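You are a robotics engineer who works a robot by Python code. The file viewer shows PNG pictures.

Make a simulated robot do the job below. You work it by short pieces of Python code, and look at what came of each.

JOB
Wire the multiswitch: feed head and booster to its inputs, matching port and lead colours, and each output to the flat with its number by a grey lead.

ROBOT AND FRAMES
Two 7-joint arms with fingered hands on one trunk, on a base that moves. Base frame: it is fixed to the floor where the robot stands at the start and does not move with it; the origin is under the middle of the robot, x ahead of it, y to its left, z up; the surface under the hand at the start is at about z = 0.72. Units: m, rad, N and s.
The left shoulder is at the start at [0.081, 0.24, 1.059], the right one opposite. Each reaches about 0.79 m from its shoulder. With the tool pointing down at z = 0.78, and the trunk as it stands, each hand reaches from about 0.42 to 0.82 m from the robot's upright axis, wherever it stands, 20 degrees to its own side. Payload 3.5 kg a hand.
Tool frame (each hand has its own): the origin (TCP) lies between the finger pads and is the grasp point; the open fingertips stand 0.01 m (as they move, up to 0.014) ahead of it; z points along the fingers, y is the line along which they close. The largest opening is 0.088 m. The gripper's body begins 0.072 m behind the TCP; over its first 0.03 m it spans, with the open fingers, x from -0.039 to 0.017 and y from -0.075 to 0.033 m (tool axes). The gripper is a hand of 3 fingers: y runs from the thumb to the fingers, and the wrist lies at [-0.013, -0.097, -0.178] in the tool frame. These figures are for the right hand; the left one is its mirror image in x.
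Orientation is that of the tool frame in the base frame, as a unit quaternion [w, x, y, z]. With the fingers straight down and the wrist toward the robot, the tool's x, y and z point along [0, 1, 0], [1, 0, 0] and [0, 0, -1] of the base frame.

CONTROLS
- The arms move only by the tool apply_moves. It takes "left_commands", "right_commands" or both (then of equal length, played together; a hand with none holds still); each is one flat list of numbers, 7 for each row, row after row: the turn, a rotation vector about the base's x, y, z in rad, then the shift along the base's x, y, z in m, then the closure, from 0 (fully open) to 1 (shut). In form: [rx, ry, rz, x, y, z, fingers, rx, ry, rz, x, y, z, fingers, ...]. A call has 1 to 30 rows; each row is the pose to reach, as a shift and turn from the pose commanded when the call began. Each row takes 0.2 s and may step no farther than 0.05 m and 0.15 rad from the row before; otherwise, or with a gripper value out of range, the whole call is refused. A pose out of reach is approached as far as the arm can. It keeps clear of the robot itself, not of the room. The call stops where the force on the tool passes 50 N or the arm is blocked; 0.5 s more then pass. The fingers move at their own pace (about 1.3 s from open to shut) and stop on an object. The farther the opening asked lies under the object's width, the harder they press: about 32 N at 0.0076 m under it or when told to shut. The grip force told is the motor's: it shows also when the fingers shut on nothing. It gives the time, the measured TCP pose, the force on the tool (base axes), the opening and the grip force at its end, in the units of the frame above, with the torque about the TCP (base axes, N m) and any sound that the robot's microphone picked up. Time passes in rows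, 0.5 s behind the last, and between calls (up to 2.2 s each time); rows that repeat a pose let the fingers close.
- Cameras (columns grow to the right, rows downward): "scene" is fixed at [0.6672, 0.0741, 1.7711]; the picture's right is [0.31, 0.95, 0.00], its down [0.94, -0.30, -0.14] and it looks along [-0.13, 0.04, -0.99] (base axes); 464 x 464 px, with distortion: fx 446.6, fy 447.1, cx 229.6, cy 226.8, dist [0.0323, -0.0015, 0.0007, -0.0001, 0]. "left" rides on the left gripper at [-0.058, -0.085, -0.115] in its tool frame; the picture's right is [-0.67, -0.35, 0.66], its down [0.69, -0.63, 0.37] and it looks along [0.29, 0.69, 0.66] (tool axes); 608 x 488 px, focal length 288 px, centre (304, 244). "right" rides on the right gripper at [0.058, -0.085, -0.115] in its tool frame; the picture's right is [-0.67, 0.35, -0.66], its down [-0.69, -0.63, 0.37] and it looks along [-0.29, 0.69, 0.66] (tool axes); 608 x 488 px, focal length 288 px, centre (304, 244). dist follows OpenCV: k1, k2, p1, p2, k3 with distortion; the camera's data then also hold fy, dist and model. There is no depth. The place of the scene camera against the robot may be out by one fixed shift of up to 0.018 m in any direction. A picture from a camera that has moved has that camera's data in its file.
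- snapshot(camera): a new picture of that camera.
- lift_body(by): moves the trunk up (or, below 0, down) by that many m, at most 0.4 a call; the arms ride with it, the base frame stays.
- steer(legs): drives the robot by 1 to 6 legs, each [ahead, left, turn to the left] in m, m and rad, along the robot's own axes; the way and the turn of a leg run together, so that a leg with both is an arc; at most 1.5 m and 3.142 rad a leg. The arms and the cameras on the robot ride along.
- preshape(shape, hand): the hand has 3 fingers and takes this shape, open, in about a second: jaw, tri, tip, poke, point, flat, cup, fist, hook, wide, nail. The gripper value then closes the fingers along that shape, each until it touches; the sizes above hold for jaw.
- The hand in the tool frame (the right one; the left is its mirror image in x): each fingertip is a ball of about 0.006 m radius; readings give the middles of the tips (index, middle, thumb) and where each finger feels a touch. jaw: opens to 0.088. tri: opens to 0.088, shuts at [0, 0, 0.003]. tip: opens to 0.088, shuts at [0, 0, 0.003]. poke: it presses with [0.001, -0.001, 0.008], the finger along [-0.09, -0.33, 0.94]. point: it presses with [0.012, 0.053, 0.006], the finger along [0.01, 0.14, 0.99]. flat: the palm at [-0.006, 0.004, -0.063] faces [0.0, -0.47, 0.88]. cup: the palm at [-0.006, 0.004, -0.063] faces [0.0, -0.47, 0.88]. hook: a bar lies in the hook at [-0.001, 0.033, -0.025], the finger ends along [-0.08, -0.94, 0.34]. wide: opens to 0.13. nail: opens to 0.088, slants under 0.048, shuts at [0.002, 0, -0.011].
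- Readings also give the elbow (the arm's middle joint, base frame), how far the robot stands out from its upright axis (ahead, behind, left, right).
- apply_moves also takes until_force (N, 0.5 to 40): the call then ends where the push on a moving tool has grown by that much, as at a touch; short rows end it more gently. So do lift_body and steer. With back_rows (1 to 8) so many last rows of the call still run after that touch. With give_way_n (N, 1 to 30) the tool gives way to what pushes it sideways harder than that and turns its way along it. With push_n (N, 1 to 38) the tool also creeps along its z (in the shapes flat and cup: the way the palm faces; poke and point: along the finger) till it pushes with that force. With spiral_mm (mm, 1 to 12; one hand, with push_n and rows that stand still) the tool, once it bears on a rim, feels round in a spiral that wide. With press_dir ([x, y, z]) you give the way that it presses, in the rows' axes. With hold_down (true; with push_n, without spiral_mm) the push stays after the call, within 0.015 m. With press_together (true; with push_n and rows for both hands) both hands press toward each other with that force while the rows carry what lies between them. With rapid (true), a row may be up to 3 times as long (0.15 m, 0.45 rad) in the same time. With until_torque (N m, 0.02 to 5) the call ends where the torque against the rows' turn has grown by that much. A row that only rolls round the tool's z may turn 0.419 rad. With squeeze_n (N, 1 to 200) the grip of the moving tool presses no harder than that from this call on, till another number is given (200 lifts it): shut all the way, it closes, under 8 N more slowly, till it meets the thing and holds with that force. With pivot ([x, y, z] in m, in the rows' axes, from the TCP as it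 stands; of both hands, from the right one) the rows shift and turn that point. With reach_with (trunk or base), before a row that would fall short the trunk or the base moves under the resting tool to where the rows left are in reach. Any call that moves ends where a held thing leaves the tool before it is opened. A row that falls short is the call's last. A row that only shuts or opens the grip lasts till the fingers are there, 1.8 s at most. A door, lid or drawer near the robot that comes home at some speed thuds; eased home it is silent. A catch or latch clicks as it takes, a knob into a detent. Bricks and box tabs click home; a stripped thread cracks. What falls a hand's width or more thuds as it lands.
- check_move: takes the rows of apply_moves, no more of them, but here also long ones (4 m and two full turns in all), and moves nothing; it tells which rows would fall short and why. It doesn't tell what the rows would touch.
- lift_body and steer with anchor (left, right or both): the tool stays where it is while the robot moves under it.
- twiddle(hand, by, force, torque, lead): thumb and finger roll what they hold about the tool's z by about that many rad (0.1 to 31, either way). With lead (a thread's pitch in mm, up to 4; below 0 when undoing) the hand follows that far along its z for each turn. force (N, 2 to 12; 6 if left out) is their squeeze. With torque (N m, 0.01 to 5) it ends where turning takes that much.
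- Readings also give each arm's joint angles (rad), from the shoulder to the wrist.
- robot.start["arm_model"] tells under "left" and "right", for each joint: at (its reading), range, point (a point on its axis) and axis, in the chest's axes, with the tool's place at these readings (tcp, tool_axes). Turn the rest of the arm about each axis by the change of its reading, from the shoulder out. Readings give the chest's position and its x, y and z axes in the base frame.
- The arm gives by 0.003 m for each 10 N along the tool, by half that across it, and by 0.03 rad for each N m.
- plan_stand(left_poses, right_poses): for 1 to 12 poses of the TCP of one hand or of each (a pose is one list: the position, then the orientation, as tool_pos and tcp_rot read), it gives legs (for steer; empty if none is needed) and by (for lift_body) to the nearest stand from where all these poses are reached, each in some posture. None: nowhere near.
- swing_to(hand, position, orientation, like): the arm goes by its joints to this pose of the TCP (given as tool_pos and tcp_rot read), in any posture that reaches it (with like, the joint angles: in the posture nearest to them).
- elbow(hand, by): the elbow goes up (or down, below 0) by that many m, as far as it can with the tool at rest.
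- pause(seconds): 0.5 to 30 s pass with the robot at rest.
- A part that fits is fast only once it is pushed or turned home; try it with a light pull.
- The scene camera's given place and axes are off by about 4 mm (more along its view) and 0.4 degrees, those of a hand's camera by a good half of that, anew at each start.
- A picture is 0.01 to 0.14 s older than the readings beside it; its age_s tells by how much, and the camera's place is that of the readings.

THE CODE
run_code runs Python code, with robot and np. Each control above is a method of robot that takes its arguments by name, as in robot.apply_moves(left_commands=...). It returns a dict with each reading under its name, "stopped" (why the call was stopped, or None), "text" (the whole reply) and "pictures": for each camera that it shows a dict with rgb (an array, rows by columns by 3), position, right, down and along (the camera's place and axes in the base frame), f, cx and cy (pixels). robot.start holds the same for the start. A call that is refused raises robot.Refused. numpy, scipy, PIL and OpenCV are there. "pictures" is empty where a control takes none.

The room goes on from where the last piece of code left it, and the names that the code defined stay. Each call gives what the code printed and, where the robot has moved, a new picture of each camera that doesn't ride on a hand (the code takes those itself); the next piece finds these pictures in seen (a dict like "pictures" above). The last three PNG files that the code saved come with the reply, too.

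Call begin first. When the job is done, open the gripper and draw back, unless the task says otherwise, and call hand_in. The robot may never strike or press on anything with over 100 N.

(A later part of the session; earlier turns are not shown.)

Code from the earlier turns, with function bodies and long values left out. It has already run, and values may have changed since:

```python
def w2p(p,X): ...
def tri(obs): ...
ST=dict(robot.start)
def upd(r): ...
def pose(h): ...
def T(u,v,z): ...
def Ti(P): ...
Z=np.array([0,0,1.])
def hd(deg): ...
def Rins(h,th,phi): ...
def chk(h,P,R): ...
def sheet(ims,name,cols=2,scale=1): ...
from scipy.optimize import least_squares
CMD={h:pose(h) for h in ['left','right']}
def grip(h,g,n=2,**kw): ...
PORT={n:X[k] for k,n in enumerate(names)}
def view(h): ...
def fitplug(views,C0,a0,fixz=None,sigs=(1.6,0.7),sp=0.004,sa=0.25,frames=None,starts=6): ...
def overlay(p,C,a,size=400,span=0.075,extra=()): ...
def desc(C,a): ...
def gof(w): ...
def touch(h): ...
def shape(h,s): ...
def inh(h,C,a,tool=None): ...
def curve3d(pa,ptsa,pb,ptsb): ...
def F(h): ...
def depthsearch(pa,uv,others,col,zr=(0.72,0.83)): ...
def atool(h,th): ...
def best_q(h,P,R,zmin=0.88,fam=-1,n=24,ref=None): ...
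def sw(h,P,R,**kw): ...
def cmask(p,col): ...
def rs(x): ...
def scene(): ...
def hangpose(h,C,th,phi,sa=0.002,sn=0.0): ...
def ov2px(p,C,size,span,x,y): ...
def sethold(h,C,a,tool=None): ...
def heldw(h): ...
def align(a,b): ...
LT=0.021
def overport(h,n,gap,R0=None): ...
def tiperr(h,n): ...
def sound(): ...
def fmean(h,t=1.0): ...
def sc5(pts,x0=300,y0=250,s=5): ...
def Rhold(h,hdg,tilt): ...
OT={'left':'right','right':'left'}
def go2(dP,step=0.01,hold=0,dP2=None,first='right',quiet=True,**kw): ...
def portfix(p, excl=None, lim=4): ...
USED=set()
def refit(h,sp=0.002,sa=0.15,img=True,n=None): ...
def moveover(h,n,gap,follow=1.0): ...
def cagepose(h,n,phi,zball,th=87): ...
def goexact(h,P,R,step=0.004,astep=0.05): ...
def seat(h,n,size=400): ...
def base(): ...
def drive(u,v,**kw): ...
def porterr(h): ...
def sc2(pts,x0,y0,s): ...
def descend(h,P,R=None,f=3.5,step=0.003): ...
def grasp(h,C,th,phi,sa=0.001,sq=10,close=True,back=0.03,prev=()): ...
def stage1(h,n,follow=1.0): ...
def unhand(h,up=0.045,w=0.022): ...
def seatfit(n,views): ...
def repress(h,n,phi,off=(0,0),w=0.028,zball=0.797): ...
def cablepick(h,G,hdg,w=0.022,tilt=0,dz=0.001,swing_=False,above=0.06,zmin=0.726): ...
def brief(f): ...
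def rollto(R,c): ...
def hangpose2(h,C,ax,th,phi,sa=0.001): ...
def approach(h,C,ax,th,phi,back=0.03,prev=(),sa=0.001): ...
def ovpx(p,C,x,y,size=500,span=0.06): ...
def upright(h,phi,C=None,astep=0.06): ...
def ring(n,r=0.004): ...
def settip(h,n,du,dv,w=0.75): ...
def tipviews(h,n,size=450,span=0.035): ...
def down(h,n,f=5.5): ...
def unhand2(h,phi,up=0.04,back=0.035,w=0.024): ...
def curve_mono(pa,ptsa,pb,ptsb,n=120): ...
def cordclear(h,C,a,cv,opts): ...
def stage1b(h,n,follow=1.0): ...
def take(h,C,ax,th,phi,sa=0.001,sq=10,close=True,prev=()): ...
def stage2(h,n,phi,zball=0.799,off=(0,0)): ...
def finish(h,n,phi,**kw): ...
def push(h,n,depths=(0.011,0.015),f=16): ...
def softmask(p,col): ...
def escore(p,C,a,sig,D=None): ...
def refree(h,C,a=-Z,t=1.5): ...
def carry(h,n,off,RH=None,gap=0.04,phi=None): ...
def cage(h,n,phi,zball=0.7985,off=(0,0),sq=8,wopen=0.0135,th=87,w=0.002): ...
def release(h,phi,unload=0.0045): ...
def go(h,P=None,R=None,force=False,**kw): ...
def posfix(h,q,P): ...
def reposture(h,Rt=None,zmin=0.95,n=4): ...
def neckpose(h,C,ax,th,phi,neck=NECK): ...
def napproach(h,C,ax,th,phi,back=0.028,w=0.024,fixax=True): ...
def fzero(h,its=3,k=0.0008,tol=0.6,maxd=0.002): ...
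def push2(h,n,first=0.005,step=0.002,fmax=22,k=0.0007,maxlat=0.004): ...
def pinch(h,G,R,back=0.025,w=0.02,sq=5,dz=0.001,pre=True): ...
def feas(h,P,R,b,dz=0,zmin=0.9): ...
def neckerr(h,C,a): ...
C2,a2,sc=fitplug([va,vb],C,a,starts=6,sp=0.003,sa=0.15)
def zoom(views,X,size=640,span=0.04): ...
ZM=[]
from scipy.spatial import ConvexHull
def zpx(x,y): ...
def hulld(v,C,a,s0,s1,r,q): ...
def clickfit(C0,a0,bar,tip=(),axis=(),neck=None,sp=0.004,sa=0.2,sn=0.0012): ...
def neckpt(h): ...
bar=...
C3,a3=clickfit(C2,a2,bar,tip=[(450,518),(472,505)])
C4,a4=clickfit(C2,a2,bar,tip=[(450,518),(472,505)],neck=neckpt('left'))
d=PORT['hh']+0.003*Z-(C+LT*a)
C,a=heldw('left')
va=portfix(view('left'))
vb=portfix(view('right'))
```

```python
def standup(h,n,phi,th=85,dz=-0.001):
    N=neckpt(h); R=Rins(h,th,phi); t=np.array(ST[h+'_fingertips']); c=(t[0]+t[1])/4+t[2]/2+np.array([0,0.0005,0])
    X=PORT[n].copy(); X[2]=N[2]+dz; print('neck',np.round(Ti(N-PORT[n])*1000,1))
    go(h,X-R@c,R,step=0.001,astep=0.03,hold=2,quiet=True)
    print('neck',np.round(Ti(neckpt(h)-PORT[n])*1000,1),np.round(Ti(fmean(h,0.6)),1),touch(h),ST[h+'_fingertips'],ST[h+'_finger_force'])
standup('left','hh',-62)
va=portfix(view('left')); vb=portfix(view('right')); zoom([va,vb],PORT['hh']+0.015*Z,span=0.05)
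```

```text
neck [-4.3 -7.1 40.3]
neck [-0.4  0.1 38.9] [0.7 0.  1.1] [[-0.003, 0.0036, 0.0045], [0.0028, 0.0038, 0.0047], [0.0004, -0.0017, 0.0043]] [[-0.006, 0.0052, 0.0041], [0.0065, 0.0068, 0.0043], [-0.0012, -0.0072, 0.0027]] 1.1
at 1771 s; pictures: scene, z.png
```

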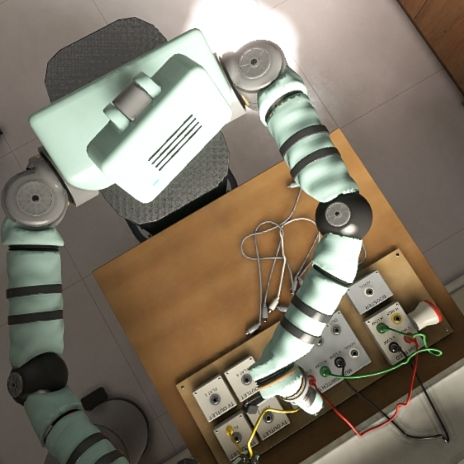

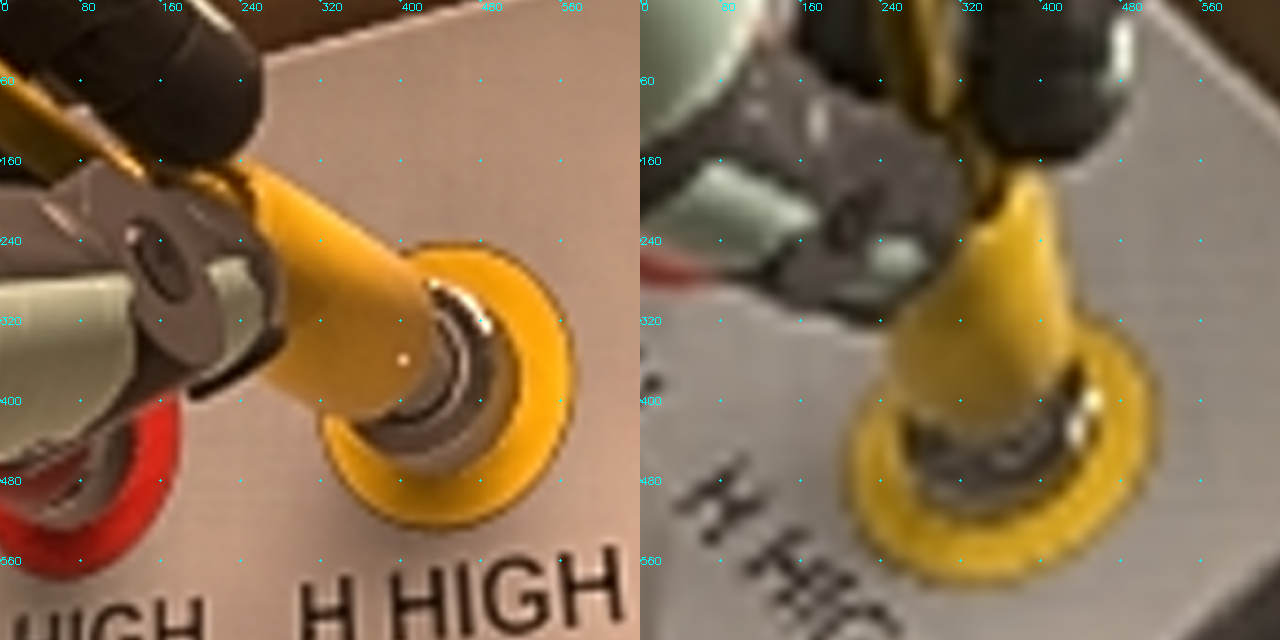

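```python
ok=push2('left','hh',first=0.004,fmax=17); print(ok,np.round(Ti(neckpt('left')-PORT['hh'])*1000,1))
va=portfix(view('left')); vb=portfix(view('right')); zoom([va,vb],PORT['hh']+0.015*Z,span=0.05)
```

```text
z 0.8015 [0.3 0.5 4.2] [] None [[-0.0038, 0.004, 0.0039], [0.0048, 0.0048, 0.0087], [0.0002, -0.0024, 0.0034]]
z 0.8014 [0.4 0.9 5.4] [] None [[-0.003, 0.0047, 0.0035], [0.0055, 0.004, 0.0081], [0.0002, -0.001, 0.0046]]
z 0.7992 [0.3 1.4 7.1] [] None [[-0.0034, 0.0043, 0.0041], [0.0052, 0.0038, 0.0078], [0.0003, -0.0025, 0.0043]]
z 0.7988 [1.1 0.9 9.2] [] None [[-0.0036, 0.0036, 0.0039], [0.0052, 0.0043, 0.0081], [-0.0002, -0.0031, 0.0052]]
z 0.7986 [ 0.8  1.4 13.1] [] None [[-0.0028, 0.0035, 0.0041], [0.0054, 0.0032, 0.0071], [0.0002, -0.0042, 0.0058]]
z 0.7983 [ 1.5  1.6 15.5] [] None [[-0.0028, 0.0036, 0.004], [0.0046, 0.0039, 0.0069], [0.0002, -0.0039, 0.0071]]
z 0.7966 [ 0.9  2.6 19.5] [] None [[-0.0034, 0.0037, 0.0038], [0.0051, 0.0035, 0.0068], [0.0002, -0.0052, 0.0058]]
False [ 1.9  3.8 32.3]
at 1780 s; pictures: scene, z.png
```

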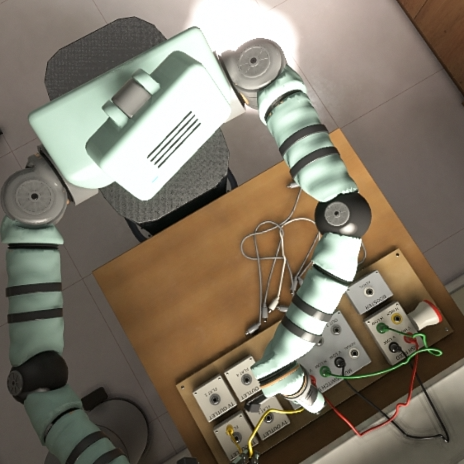

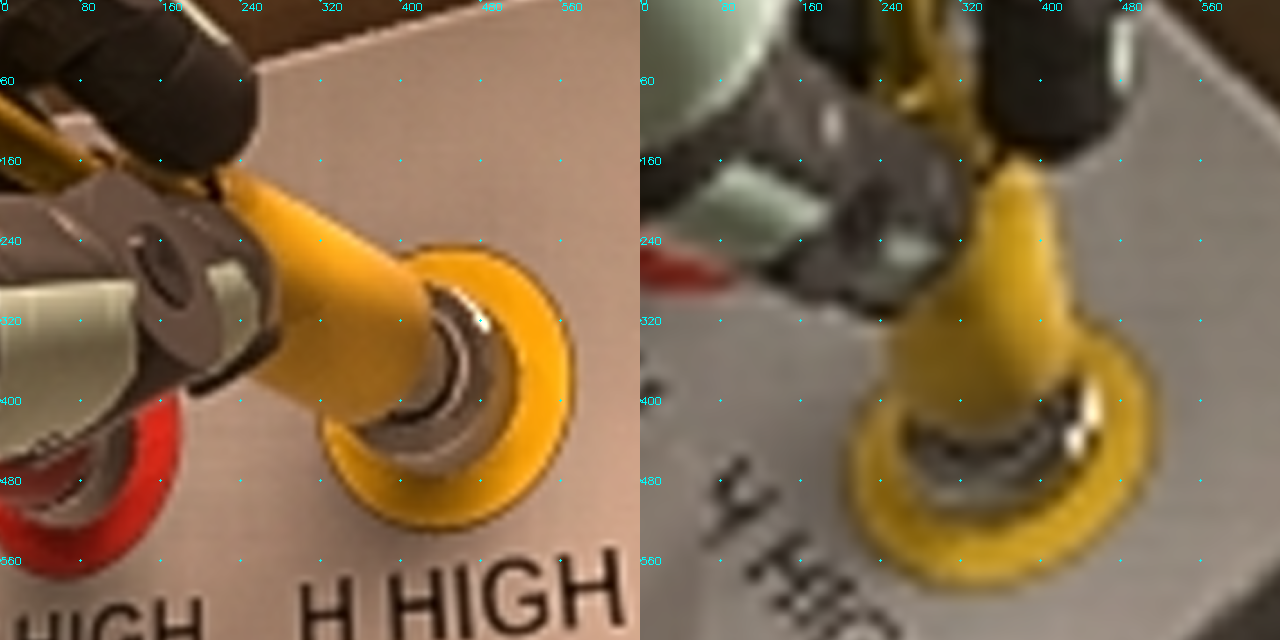

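```python
h='left'; n='hh'
for k in (va,vb):
    p0=w2p(k,PORT[n]); print([np.round(w2p(k,PORT[n]+d*0.001)-p0,2) for d in (T(1,0,0),T(0,1,0),Z)])
print(Ti(CMD[h][0]),Ti(pose(h)[0]))
go(h,CMD[h][0]+0.013*Z+T(-0.0015,-0.003,0),step=0.0015,quiet=True,k=0,hold=2)
print(np.round(Ti(fmean(h,0.6)),1),np.round(Ti(neckpt(h)-PORT[n])*1000,1),touch(h),ST[h+'_finger_force'])
v1=[portfix(view('left')),portfix(view('right'))]
go(h,CMD[h][0]+0.003*Z,step=0.001,quiet=True,k=0,hold=2)
print(np.round(Ti(fmean(h,0.6)),1),np.round(Ti(neckpt(h)-PORT[n])*1000,1),touch(h),ST[h+'_finger_force'])
v2=[portfix(view('left')),portfix(view('right'))]
sheet([overlay(v,PORT[n]+0.01*Z,None,480,0.04) for v in v1+v2],'r.png',2)
```

```text
[array([-0.1 , -1.65]), array([-1.5 ,  0.24]), array([-0.8 , -0.43])]
[array([ 0.69, -0.56]), array([-0.5 , -0.51]), array([-0.13, -0.4 ])]
[ 0.9201 -0.045   0.7879] [ 0.9207 -0.0438  0.7966]
[ 0.3 -0.2 -0.3] [ 0.6 -0.8 36.5] [[-0.0027, 0.0041, 0.004], [0.0024, 0.0042, 0.0038], [-0.0002, -0.0013, 0.0044]] 0.5
[ 0.7  0.1 -0.4] [ 0.1 -1.  41.4] None 0.3
at 1786 s; pictures: scene, r.png
```

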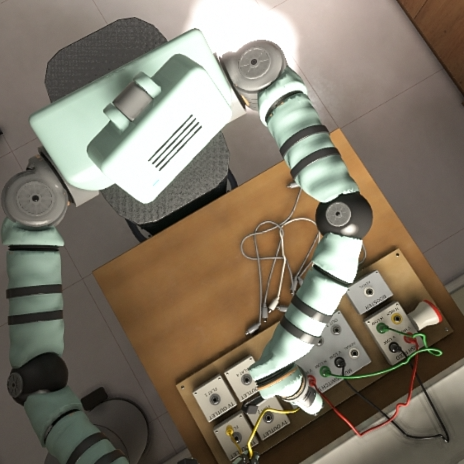

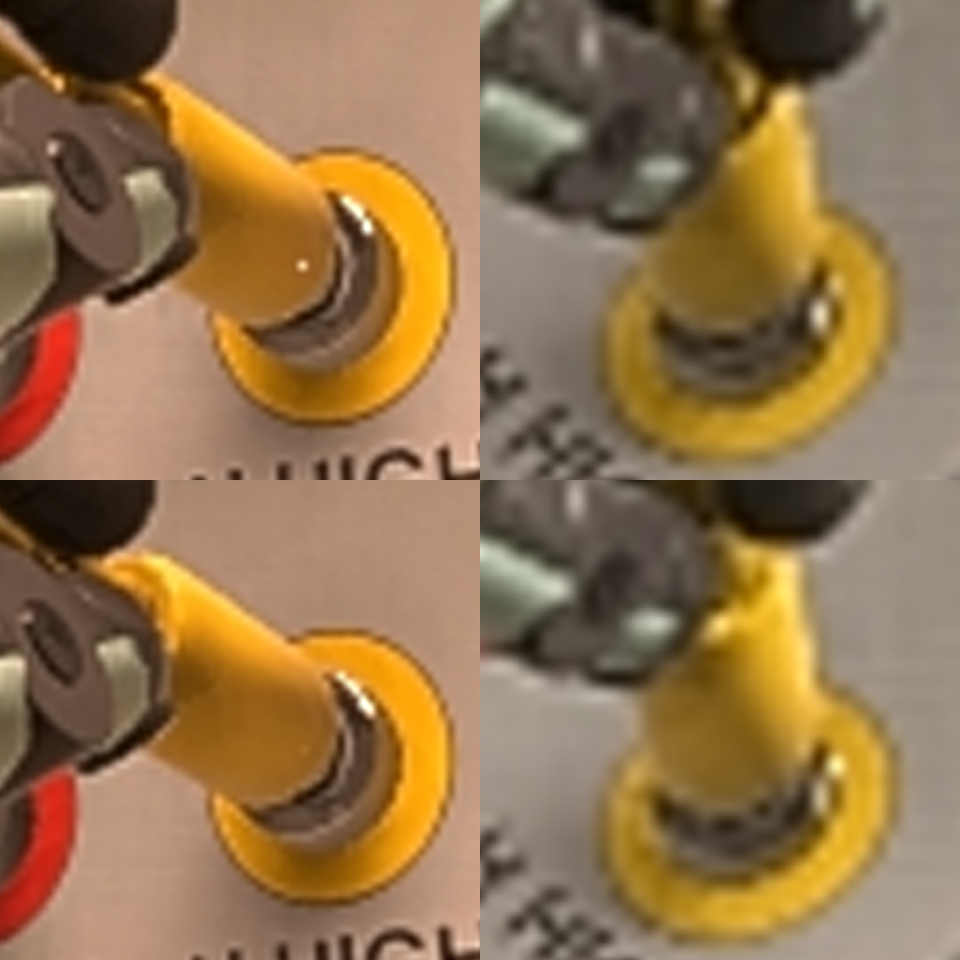

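```python
go(h,CMD[h][0]-0.003*Z,step=0.001,quiet=True,k=0,hold=1)
ok=push2('left','hh',first=0.004,fmax=11); print(ok,np.round(Ti(neckpt('left')-PORT['hh'])*1000,1))
v2=[portfix(view('left')),portfix(view('right'))]
sheet([overlay(v,PORT[n]+0.01*Z,None,480,0.04) for v in v2],'r.png',2)
```

```text
z 0.7988 [0.5 0.9 6.2] [] None [[-0.0031, 0.0037, 0.0035], [0.0049, 0.0038, 0.0074], [-0.0001, -0.0019, 0.0041]]
z 0.7992 [0.8 1.5 8.2] [] None [[-0.0034, 0.0042, 0.0041], [0.0049, 0.0045, 0.0084], [0.0, -0.0011, 0.0042]]
z 0.7978 [ 0.6  1.1 10.1] [] None [[-0.0033, 0.0036, 0.004], [0.0051, 0.0029, 0.0089], [0.0005, -0.0031, 0.0053]]
z 0.7971 [ 0.7  0.3 12.3] [] None [[-0.0022, 0.003, 0.0045], [0.005, 0.0025, 0.0069], [-0.0004, -0.0048, 0.0047]]
False [ 1.8  1.9 33.2]
at 1792 s; pictures: scene, r.png
```

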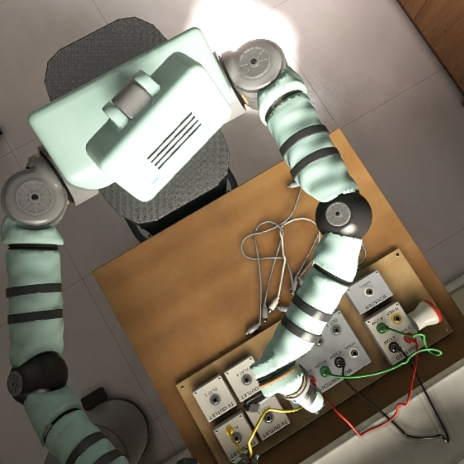

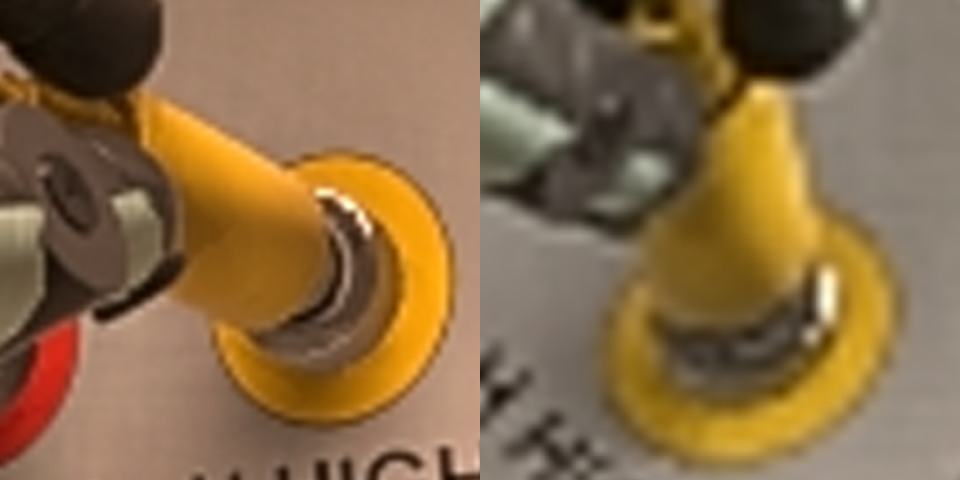

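```python
e=Ti(neckpt(h)-PORT[n]); print(e)
go(h,CMD[h][0]+0.007*Z,step=0.0015,quiet=True,k=0,hold=1)
e=Ti(neckpt(h)-PORT[n]); print(e,F(h))
go(h,CMD[h][0]+T(-e[0],-0.0015-e[1],0),step=0.001,quiet=True,k=0,hold=2)
print(np.round(Ti(fmean(h,0.6)),1),np.round(Ti(neckpt(h)-PORT[n])*1000,1))
v1=[portfix(view('left')),portfix(view('right'))]
ok=push2('left','hh',first=0.004,fmax=14,k=0); print(ok,np.round(Ti(neckpt('left')-PORT['hh'])*1000,1))
v2=[portfix(view('left')),portfix(view('right'))]
sheet([overlay(v,PORT[n]+0.01*Z,None,480,0.04) for v in v1+v2],'r.png',2)
```

```text
[0.0018 0.0019 0.0332]
[0.0008 0.0025 0.034 ] [-0.9 -1.6  0.9]
[-0.7  2.5  3.9] [ 1.  -0.2 35.8]
z 0.8000 [0.9 1.5 9.5] [] None [[-0.0033, 0.0023, 0.004], [0.0064, 0.0025, 0.0083], [-0.0003, -0.0033, 0.0046]]
z 0.7982 [ 0.4  1.9 11.4] [] None [[-0.0022, 0.0026, 0.004], [0.0059, 0.0031, 0.0078], [-0.0004, -0.003, 0.0043]]
z 0.7944 [-0.3  1.4  8.1] ['heard: snap'] None [[-0.0027, 0.0029, 0.0037], [0.0045, 0.0029, 0.0064], [-0.0008, -0.0027, 0.0044]]
True [ 0.2 -1.4 30.1]
at 1800 s; pictures: scene, r.png
```

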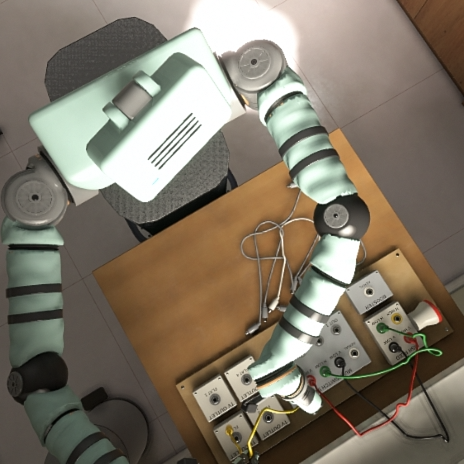

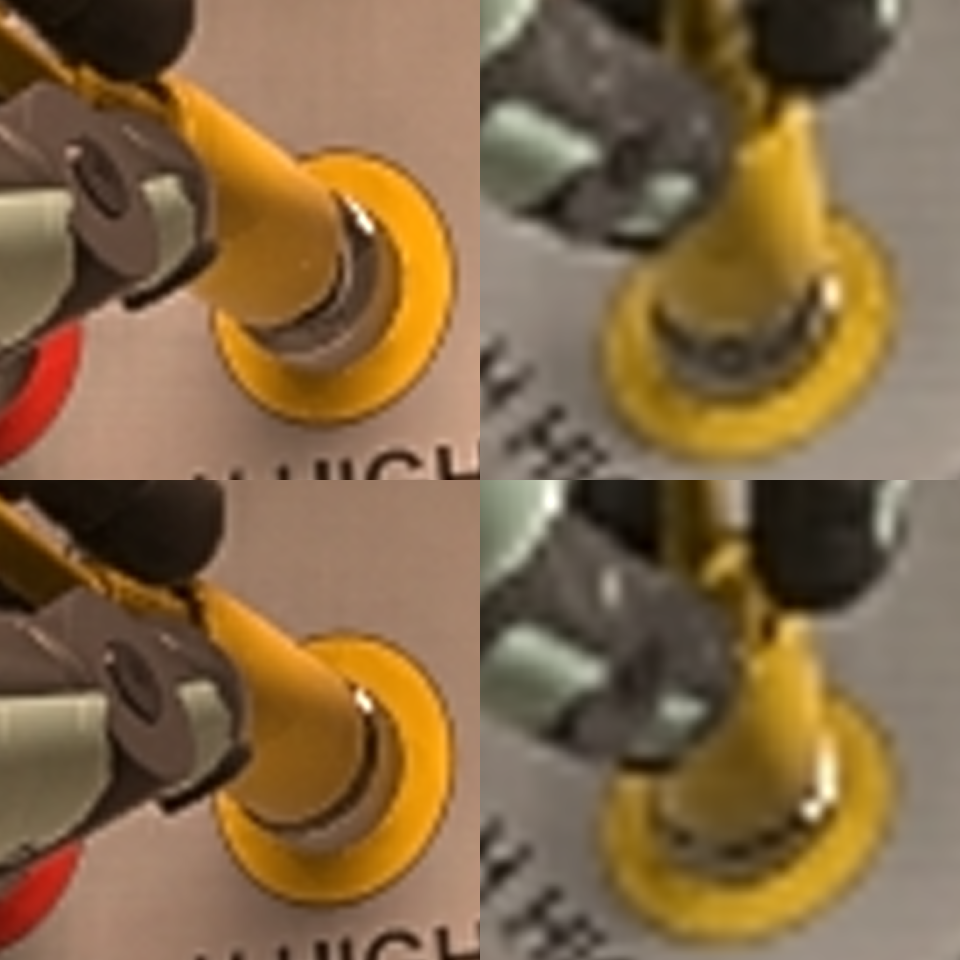

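```python
USED.add('hh')
def letgo(h,phi,unload=0.005,w=0.022):
    go(h,CMD[h][0]+unload*Z,step=0.0015,quiet=True,k=0)
    grip(h,gof(w),n=3)
    r=go(h,CMD[h][0]+0.014*Z-0.012*hd(phi),step=0.004,quiet=True,until_force=3)
    if not r['stopped']: r=go(h,CMD[h][0]+0.02*Z-0.012*hd(phi),step=0.005,quiet=True,until_force=3)
    print('letgo',r['stopped'],F(h),F(OT[h]),touch(h),sound())
letgo('left',-62)
vL=view('left'); vR=view('right'); sheet([vL,vR],'r.png',2)
```

```text
letgo None [ 0.4 -0.3 -0.3] [-0.5 -0.7  0. ] None []
at 1806 s; pictures: scene, r.png
```

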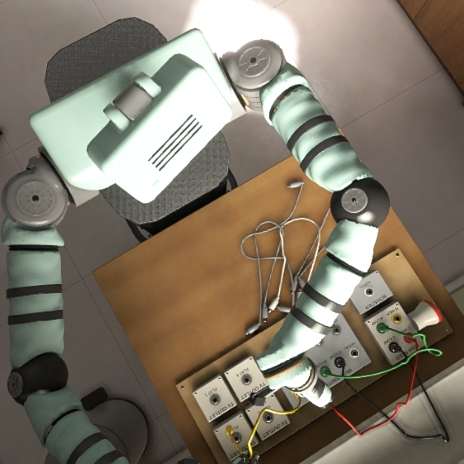

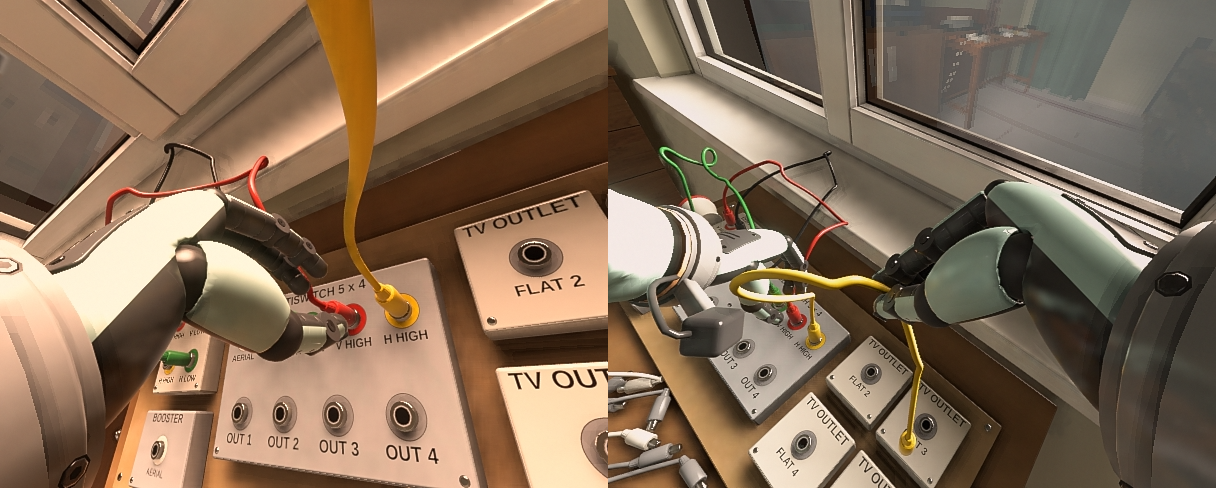

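```python
r=go('left',CMD['left'][0]+T(-0.012,0.005,0.04),step=0.008,quiet=True,until_force=3)
r=go('left',CMD['left'][0]+T(-0.06,0.04,0.02),step=0.01,quiet=True,until_force=3)
r=go('left',T(0.78,0.16,0.92),Rins('left',70,-75),step=0.025)
vL=view('left'); vR=view('right'); sheet([vL,vR],'r.png',2)
print(Ti(pose('right')[0]))
for b in [(0.21,0.0),(0.21,0.07),(0.21,0.14)]:
    print(b,'L',feas('left',PORT['dhh']+0.04*Z,Rins('left',80,-75),b,0))
    for ph in (110,140,170): print(b,ph,feas('right',T(0.90,0.12,0.95),Rins('right',60,ph),b,0))
```

```text
left T [0.7792 0.1606 0.9199] F [-0.3 -0.   1. ] w 0.0205 gf 0.1 q [ 2.18  1.59 -1.59  2.16  1.65 -1.23  1.92] el [0.49 0.43 1.1 ] stop None
[ 0.9184 -0.1727  0.9705]
(0.21, 0.0) L m 0.90 q [ 1.35  1.04 -0.76  1.61  1.33 -1.56  1.59] el [0.58 0.42 0.93]
(0.21, 0.0) 110 m 0.65 q [ 1.82  0.25 -0.48  0.93  1.44 -1.53  1.1 ] el [ 0.65 -0.18  0.97]
(0.21, 0.0) 140 None
(0.21, 0.0) 170 None
(0.21, 0.07) L m 0.92 q [ 1.38  0.84 -0.72  1.59  1.26 -1.74  1.72] el [0.61 0.44 0.9 ]
(0.21, 0.07) 110 m 0.70 q [ 1.67  0.3  -0.27  1.12  1.44 -1.76  1.11] el [ 0.65 -0.14  0.94]
(0.21, 0.07) 140 m 0.27 q [ 2.07  0.33 -0.95  0.3   2.46 -1.64  0.21] el [ 0.64 -0.1   1.04]
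(0.21, 0.07) 170 None
(0.21, 0.14) L m 0.98 q [ 1.86  0.86 -1.43  1.53  1.4  -1.39  1.96] el [0.64 0.48 1.01]
(0.21, 0.14) 110 m 1.00 q [ 1.76  0.75 -0.8   1.25  1.86 -1.38  1.04] el [ 0.64 -0.18  0.99]
(0.21, 0.14) 140 m 0.59 q [ 1.89  0.51 -0.64  0.62  2.26 -1.78  0.36] el [ 0.65 -0.1   1.01]
(0.21, 0.14) 170 None
at 1818 s; pictures: scene, r.png
```

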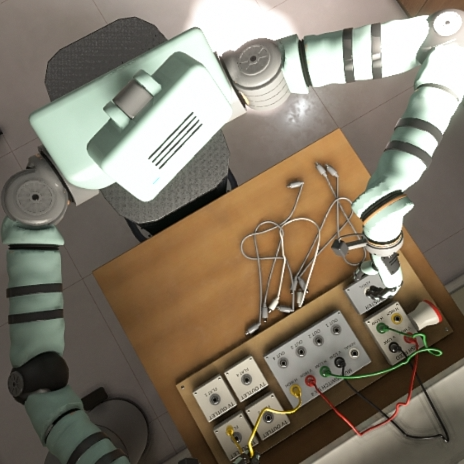

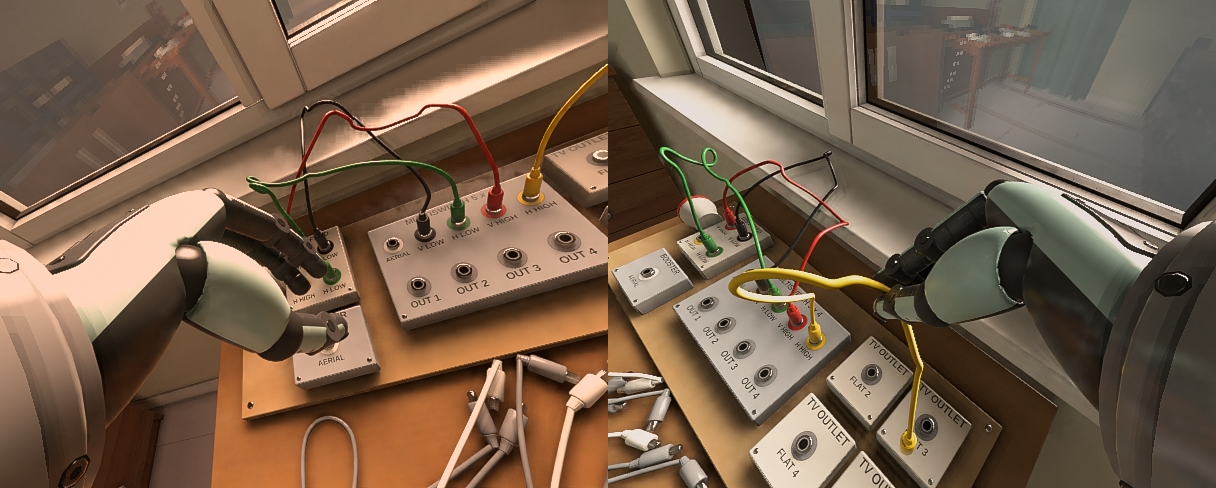

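```python
HH=PORT['hh']+0.04*Z
go('right',T(0.92,-0.14,1.02),Rins('right',45,112),step=0.01,astep=0.05,until_force=3,quiet=True)
drive(0.21,0.07,anchor='right')
for P,R in [(T(0.935,-0.06,1.04),Rins('right',35,120))]:
    print(np.linalg.norm(P-HH),chk('right',P,R))
    go('right',P,R,step=0.008,astep=0.05,until_force=3)
vL=view('left'); vR=view('right'); sheet([vL,vR],'r.png',2)
```

```text
base [0.2098 0.0665 0.218 ] None
0.23956465009256492 right hand would fall short: row 7, 8 (row 7: the arm is stretched; short by 0.007 m and 0.017 rad; the last pose is in reach with the trunk moved by -0.05 m; with reach_with the robot looks for a place from which the rows are in reach)
REFUSED right hand would fall short: row 7, 8 (row 7: the arm is stretched; short by 0.007 m and 0.017 rad; the last pose is in reach with the trunk moved by -0.05 m; with reach_with the robot looks for a place from which the rows are in reach)
Traceback (most recent call last):
  File "code339", line 6, in <module>
    go('right',P,R,step=0.008,astep=0.05,until_force=3)
    ~~^^^^^^^^^^^^^^^^^^^^^^^^^^^^^^^^^^^^^^^^^^^^^^^^^
  File "code251", line 6, in go
    if 'every row' not in c: print('REFUSED',c); raise RuntimeError('short')
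                                                 ^^^^^^^^^^^^^^^^^^^^^^^^^^^
RuntimeError: short
at 1825 s; pictures: scene
```

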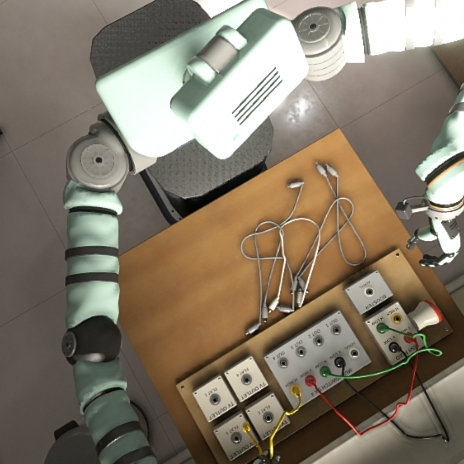

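```python
for P,R in [(T(0.93,-0.06,1.04),Rins('right',35,110))]:
    print(np.linalg.norm(P-HH),chk('right',P,R))
    go('right',P,R,step=0.008,astep=0.05,until_force=3)
go('left',T(0.76,0.12,0.93),Rins('left',50,-70),step=0.025,quiet=True)
vL=view('left'); vR=view('right'); sheet([vL,vR],'r.png',2)
```

```text
0.23928110868978575 every row is in reach
right T [ 0.9301 -0.0598  1.0404] F [ 0.2  0.2 -0.2] w 0.0 gf 5.0 q [ 1.77  0.83 -0.51  0.84  2.32 -1.59  0.83] el [ 0.63 -0.27  1.01] stop None
at 1835 s; pictures: scene, r.png
```

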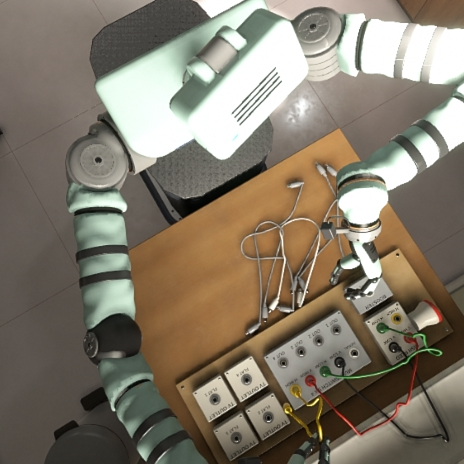

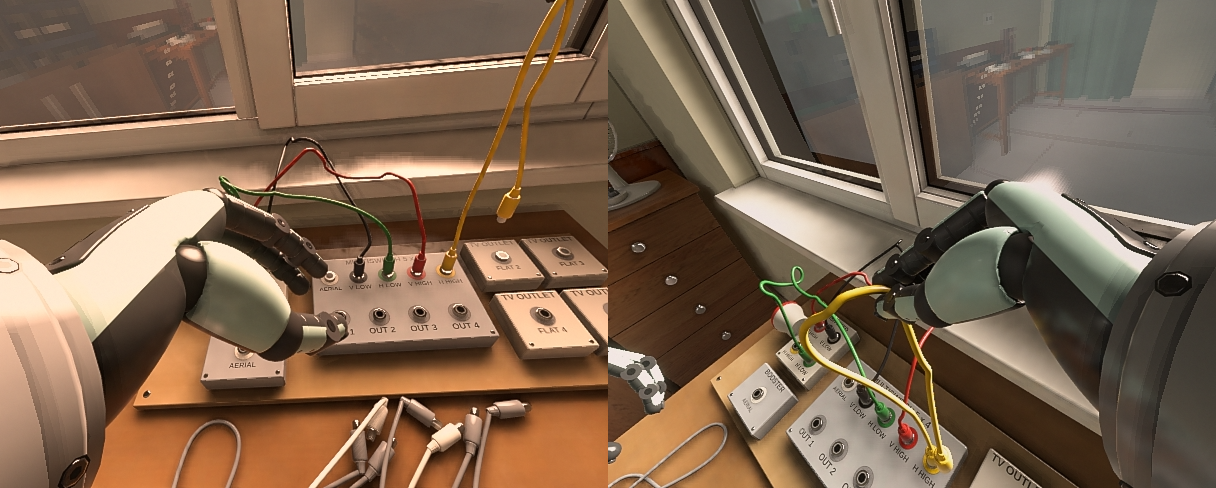

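```python
for P,R in [(T(0.86,-0.06,1.035),Rins('right',55,70)),(T(0.85,0.02,1.03),Rins('right',55,62))]:
    print(np.linalg.norm(P-HH),chk('right',P,R))
    r=go('right',P,R,step=0.008,astep=0.05,until_force=2.5)
    if r['stopped']: break
upd(robot.pause(seconds=1.5))
vL=view('left'); vR=view('right'); sheet([vL,vR],'r.png',2)
```

```text
0.24133430171106243 every row is in reach
right T [ 0.86   -0.0603  1.0361] F [ 0.8 -0.4 -0.1] w 0.0 gf 4.6 q [ 1.86  1.18 -0.86  1.76  1.73 -1.6   2.06] el [ 0.58 -0.35  1.05] stop None
0.2484725236420593 every row is in reach
right T [0.8494 0.0201 1.0299] F [ 0.8  0.  -1.2] w 0.0 gf 4.9 q [ 2.02  0.98 -1.02  1.76  1.67 -1.78  2.47] el [ 0.61 -0.29  1.07] stop None
at 1850 s; pictures: scene, r.png
```

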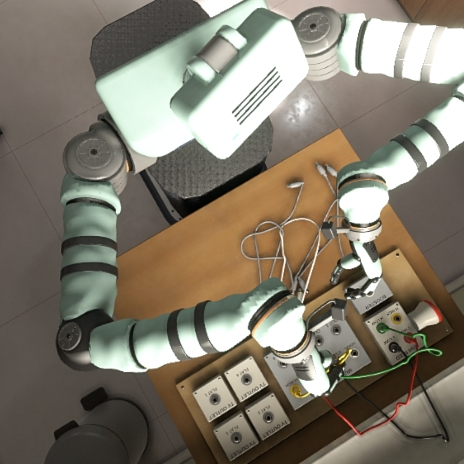

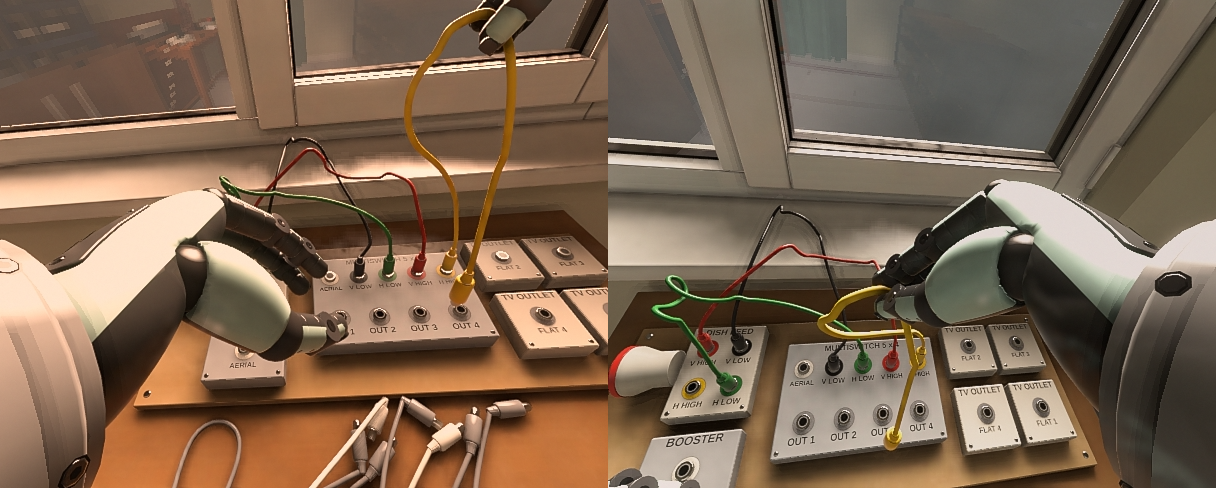

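```python
vL=portfix(vL); vR=portfix(vR)
X,r=tri([(vR,893-608,437),(vL,462,290)]); print(Ti(X),r)
C,a,sc=fitplug([vL,vR],X,-Z,starts=6,sp=0.004,sa=0.25); print(desc(C,a),sc)
cv=[]
for uv in [(476,250),(488,205),(502,160),(511,100)]:
    X,c=depthsearch(vL,uv,[vR],'y',(C[2]+0.02,1.03)); cv.append(X); print(uv,Ti(X),round(c,1))
sheet([overlay(v,C,a,450,0.07,cv) for v in (vL,vR)],'r.png',2)
for th,ph in [(73,-75),(73,-90),(80,-75)]:
    P,R,d=neckpose('left',C,a,th,ph); print(th,ph,Ti(R[:,2]),chk('left',P,R)[:150])
```

```text
[0.8135 0.0039 0.859 ] [[1.5, 1.2], [-2.1, -1.0]]
C [0.8135 0.003  0.8589] head -40.8 pitch -83.4 6.998344719585332
(476, 250) [0.8044 0.0132 0.9139] -1.5
(488, 205) [0.8227 0.0051 0.9364] -1.3
(502, 160) [ 0.8436 -0.0062  0.9564] -1.9
(511, 100) [0.8354 0.0089 0.9969] -1.5
73 -75 [ 0.1571 -0.3527 -0.9225] every row is in reach
73 -90 [ 0.0816 -0.3629 -0.9283] every row is in reach
80 -75 [ 0.1293 -0.2405 -0.962 ] every row is in reach
at 1850 s; pictures: scene, r.png
```

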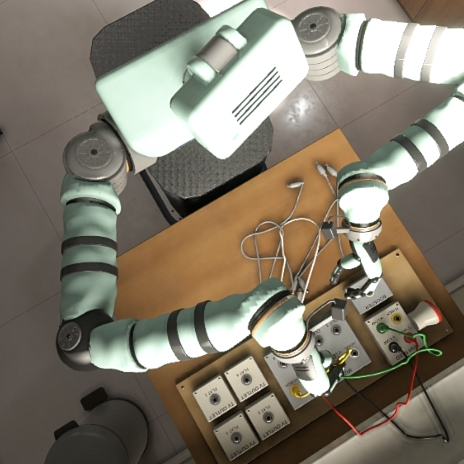

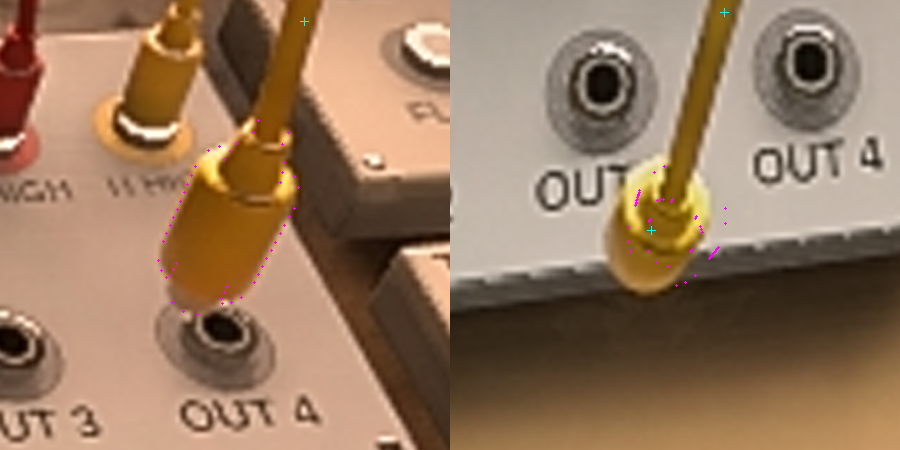

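```python
ZM[:]=[(v,C.copy(),450,0.07) for v in (vL,vR)]
C,a=clickfit(C,a,[(200,160),(180,205),(163,255),(170,285),(205,305),(240,295),(265,260),(285,220),(298,180),(225,148),(620,195),(608,230),(608,260),(625,285),(650,293),(680,275),(700,240),(710,205),(695,170),(660,160)],tip=[(178,303),(200,312)],sp=0.008,sa=0.3)
sheet([overlay(v,C,a,450,0.07) for v in (vL,vR)],'r.png',2)
for th,ph in [(73,-75),(73,-90),(80,-75)]:
    P,R,d=neckpose('left',C,a,th,ph); print(th,ph,Ti(R[:,2]),chk('left',P,R)[:150])
```

```text
C [0.812  0.0049 0.8619] head -34.6 pitch -84.9 rms 3.08 tip sd [0.6 0.6 0.8]
73 -75 [ 0.1443 -0.3298 -0.9329] every row is in reach
73 -90 [ 0.0689 -0.3399 -0.9379] every row is in reach
80 -75 [ 0.116  -0.2168 -0.9693] every row is in reach
at 1850 s; pictures: scene, r.png
```

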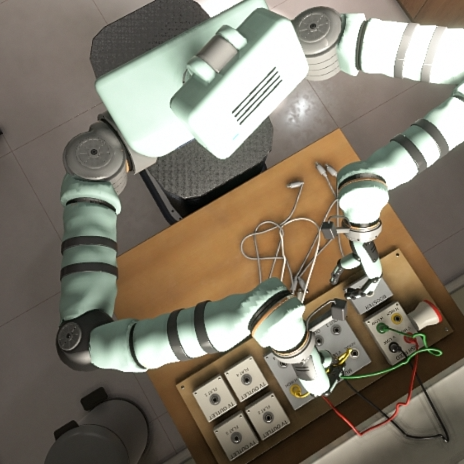

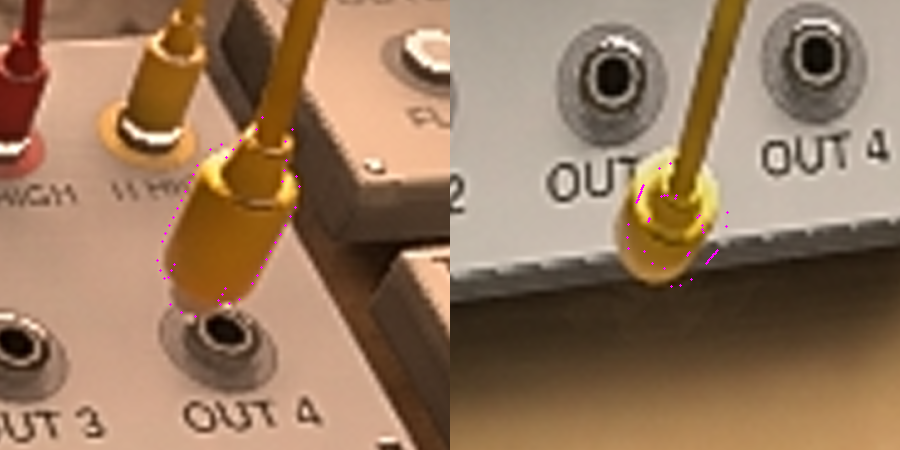

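```python
P,R,d=neckpose('left',C,-Z,73,-78)
go('left',P-0.055*d,R,g=gof(0.024),step=0.02,quiet=True)
upd(robot.pause(seconds=3))
vL=portfix(view('left')); vR=portfix(view('right')); print(vL.get('nfix'),vR.get('nfix'))
C,a,sc=fitplug([vL,vR],C,-Z,starts=6,sp=0.005,sa=0.2); print(desc(C,a),sc)
sheet([overlay(v,C,a,450,0.06) for v in (vL,vR)],'r.png',2); ZM[:]=[(v,C.copy(),450,0.06) for v in (vL,vR)]
```

```text
4 8
C [0.8148 0.004  0.8578] head -45.9 pitch -87.1 7.631929674384589
at 1856 s; pictures: scene, r.png
```

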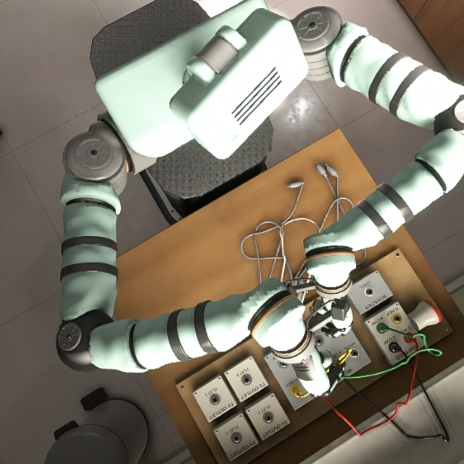

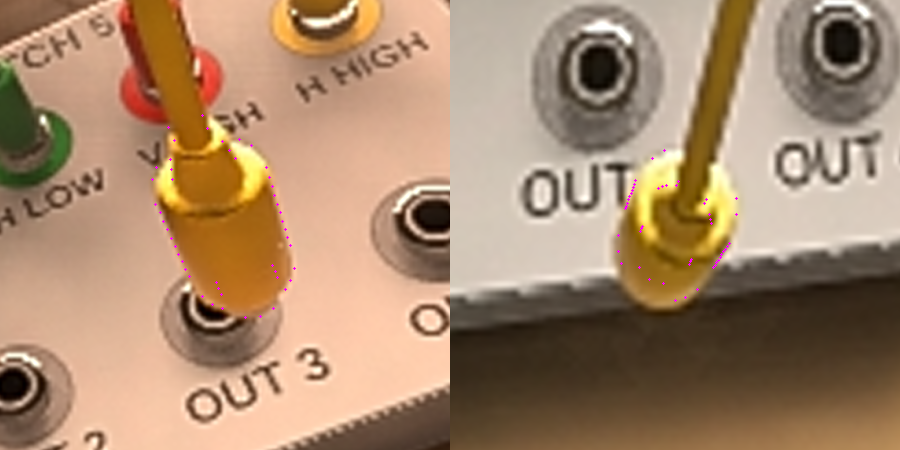

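```python
def necktake(h,C,a,th,phi,close=True,neck=0.019):
    P,R,d=neckpose(h,C,a,th,phi,neck)
    go(h,P-0.02*d,R,g=gof(0.022),step=0.012,quiet=True)
    go(h,P,R,step=0.005,astep=0.05,hold=3,quiet=True)
    v0=[portfix(view(h)),portfix(view(OT[h]))]
    C2,a2,sc=fitplug(v0,C,a,starts=3,sp=0.002,sa=0.02); e=(C2-neck*a-R@np.array([0,0.0012,0.003]))-pose(h)[0]
    print('moved',np.round(Ti(C2-C)*1000,1),'neck err (tool)',np.round(R.T@e*1000,1),round(sc,1))
    ims=[overlay(v,C2,a2,300,0.06) for v in v0]
    if np.linalg.norm(e)>0.006 or not close: sheet(ims,'r.png',4); return None
    if np.linalg.norm(e)>0.001: go(h,CMD[h][0]+0.8*e,step=0.002,hold=2,quiet=True,k=0)
    grip(h,gof(0.010),n=2); grip(h,gof(0.002),n=4,squeeze_n=7); print(ST[h+'_gripper_width'],ST[h+'_finger_force'],touch(h),ST[h+'_fingertips'])
    sethold(h,neckpt(h)+neck*a,a)
    ims+=[overlay(view(k),*heldw(h),300,0.06) for k in (h,OT[h])]; sheet(ims,'r.png',4); return C2
print(chk('left',*neckpose('left',C,-Z,73,-78)[:2]))
necktake('left',C,-Z,73,-78)
```

```text
every row is in reach
moved [-0.5  0.6  0.2] neck err (tool) [ 0.4 -0.3  0.2] 3.8
0.004 5.9 [[-0.0021, 0.0037, 0.0014], [0.0038, 0.0046, 0.0054], [0.0004, -0.0011, 0.0019]] [[-0.008, 0.0028, 0.0029], [0.0069, 0.0079, 0.0022], [-0.0017, -0.0054, 0.0016]]
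at 1863 s; pictures: scene, r.png
```

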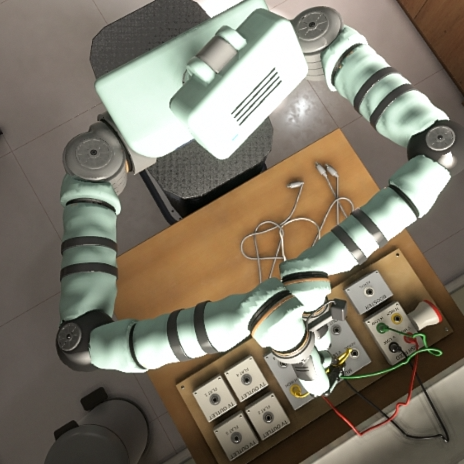

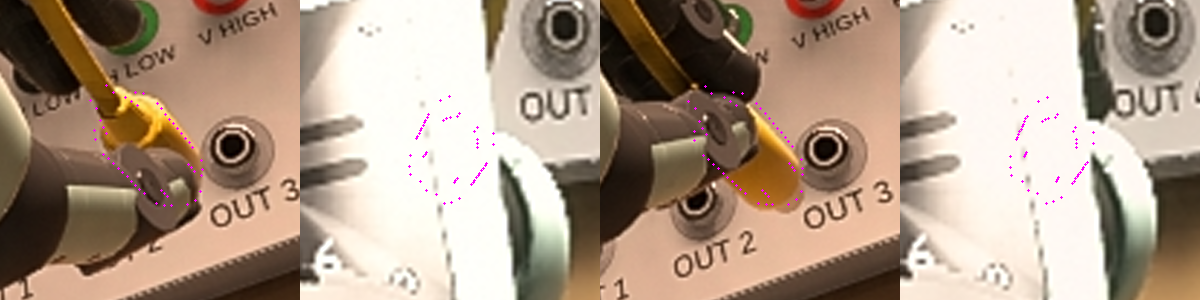

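```python
def both(h,PL,PH,step=0.01,**kw):
    dL=PL-neckpt(h); dH=PH-CMD[OT[h]][0]; n=int(np.ceil(max(np.linalg.norm(dL),np.linalg.norm(dH))/step/26))
    for i in range(n):
        r=go2(dL/n,step=step,dP2=dH/n,first=h,**kw)
        if r['stopped']: break
    return r
both('left',T(0.825,0.12,0.875),T(0.85,0.06,1.01),step=0.012)
both('left',T(0.845,0.225,0.865),T(0.85,0.115,0.96),step=0.012,until_force=3)
print(F('left'),F('right'),touch('left'),ST['left_finger_force'])
vL=portfix(view('left')); vR=portfix(view('right')); sheet([vL,vR],'r.png',2)
```

```text
[ 0.1 -0.7 -0.1] [-0.1  0.3 -1.4] [-, [0.0029, 0.0047, 0.0049], [0.0009, -0.0013, 0.0023]] 0.7
at 1870 s; pictures: scene, r.png
```

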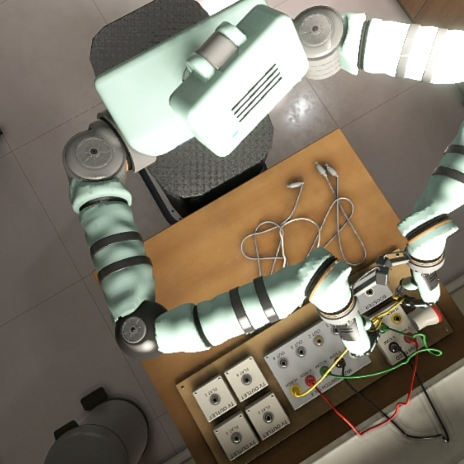

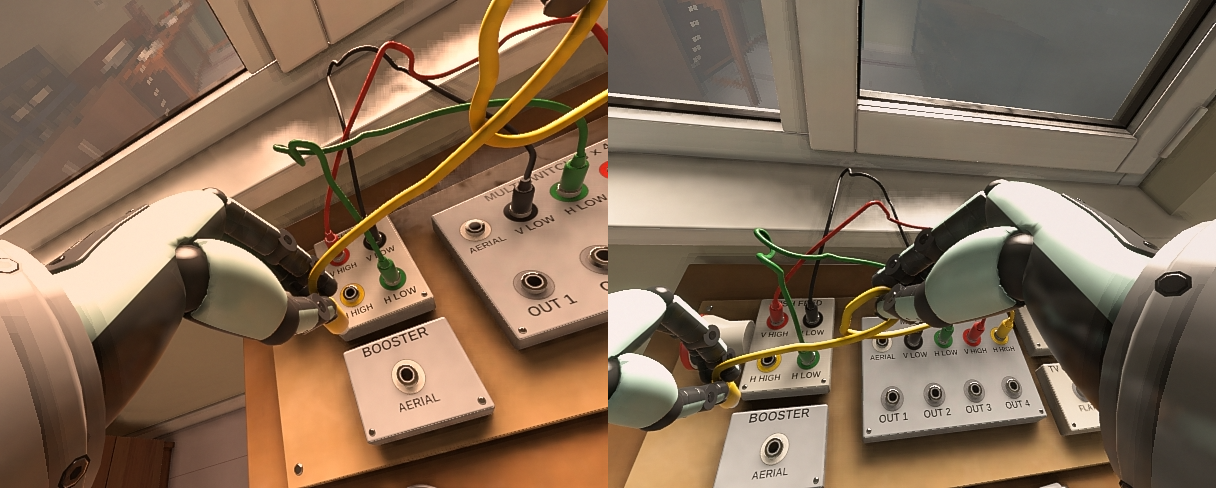

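```python
both('left',T(0.872,0.222,0.828),T(0.865,0.15,0.945),step=0.008,until_force=2.5,hold=2)
upd(robot.pause(seconds=1.0))
print(F('left'),F('right'),touch('left'),ST['left_finger_force'],np.linalg.norm(pose('right')[0]-HH))
va=portfix(view('left')); vb=portfix(view('right')); sheet([va,vb],'r.png',2)
zoom([va,vb],heldw('left')[0],span=0.05)
```

```text
[ 0.1 -0.   0.4] [ 0.1 -0.2  0.3] [-, [0.0038, 0.0043, 0.0051], [0.0008, -0.0022, 0.0034]] 0.5 0.2511929627492391
at 1873 s; pictures: scene, r.png, z.png
```

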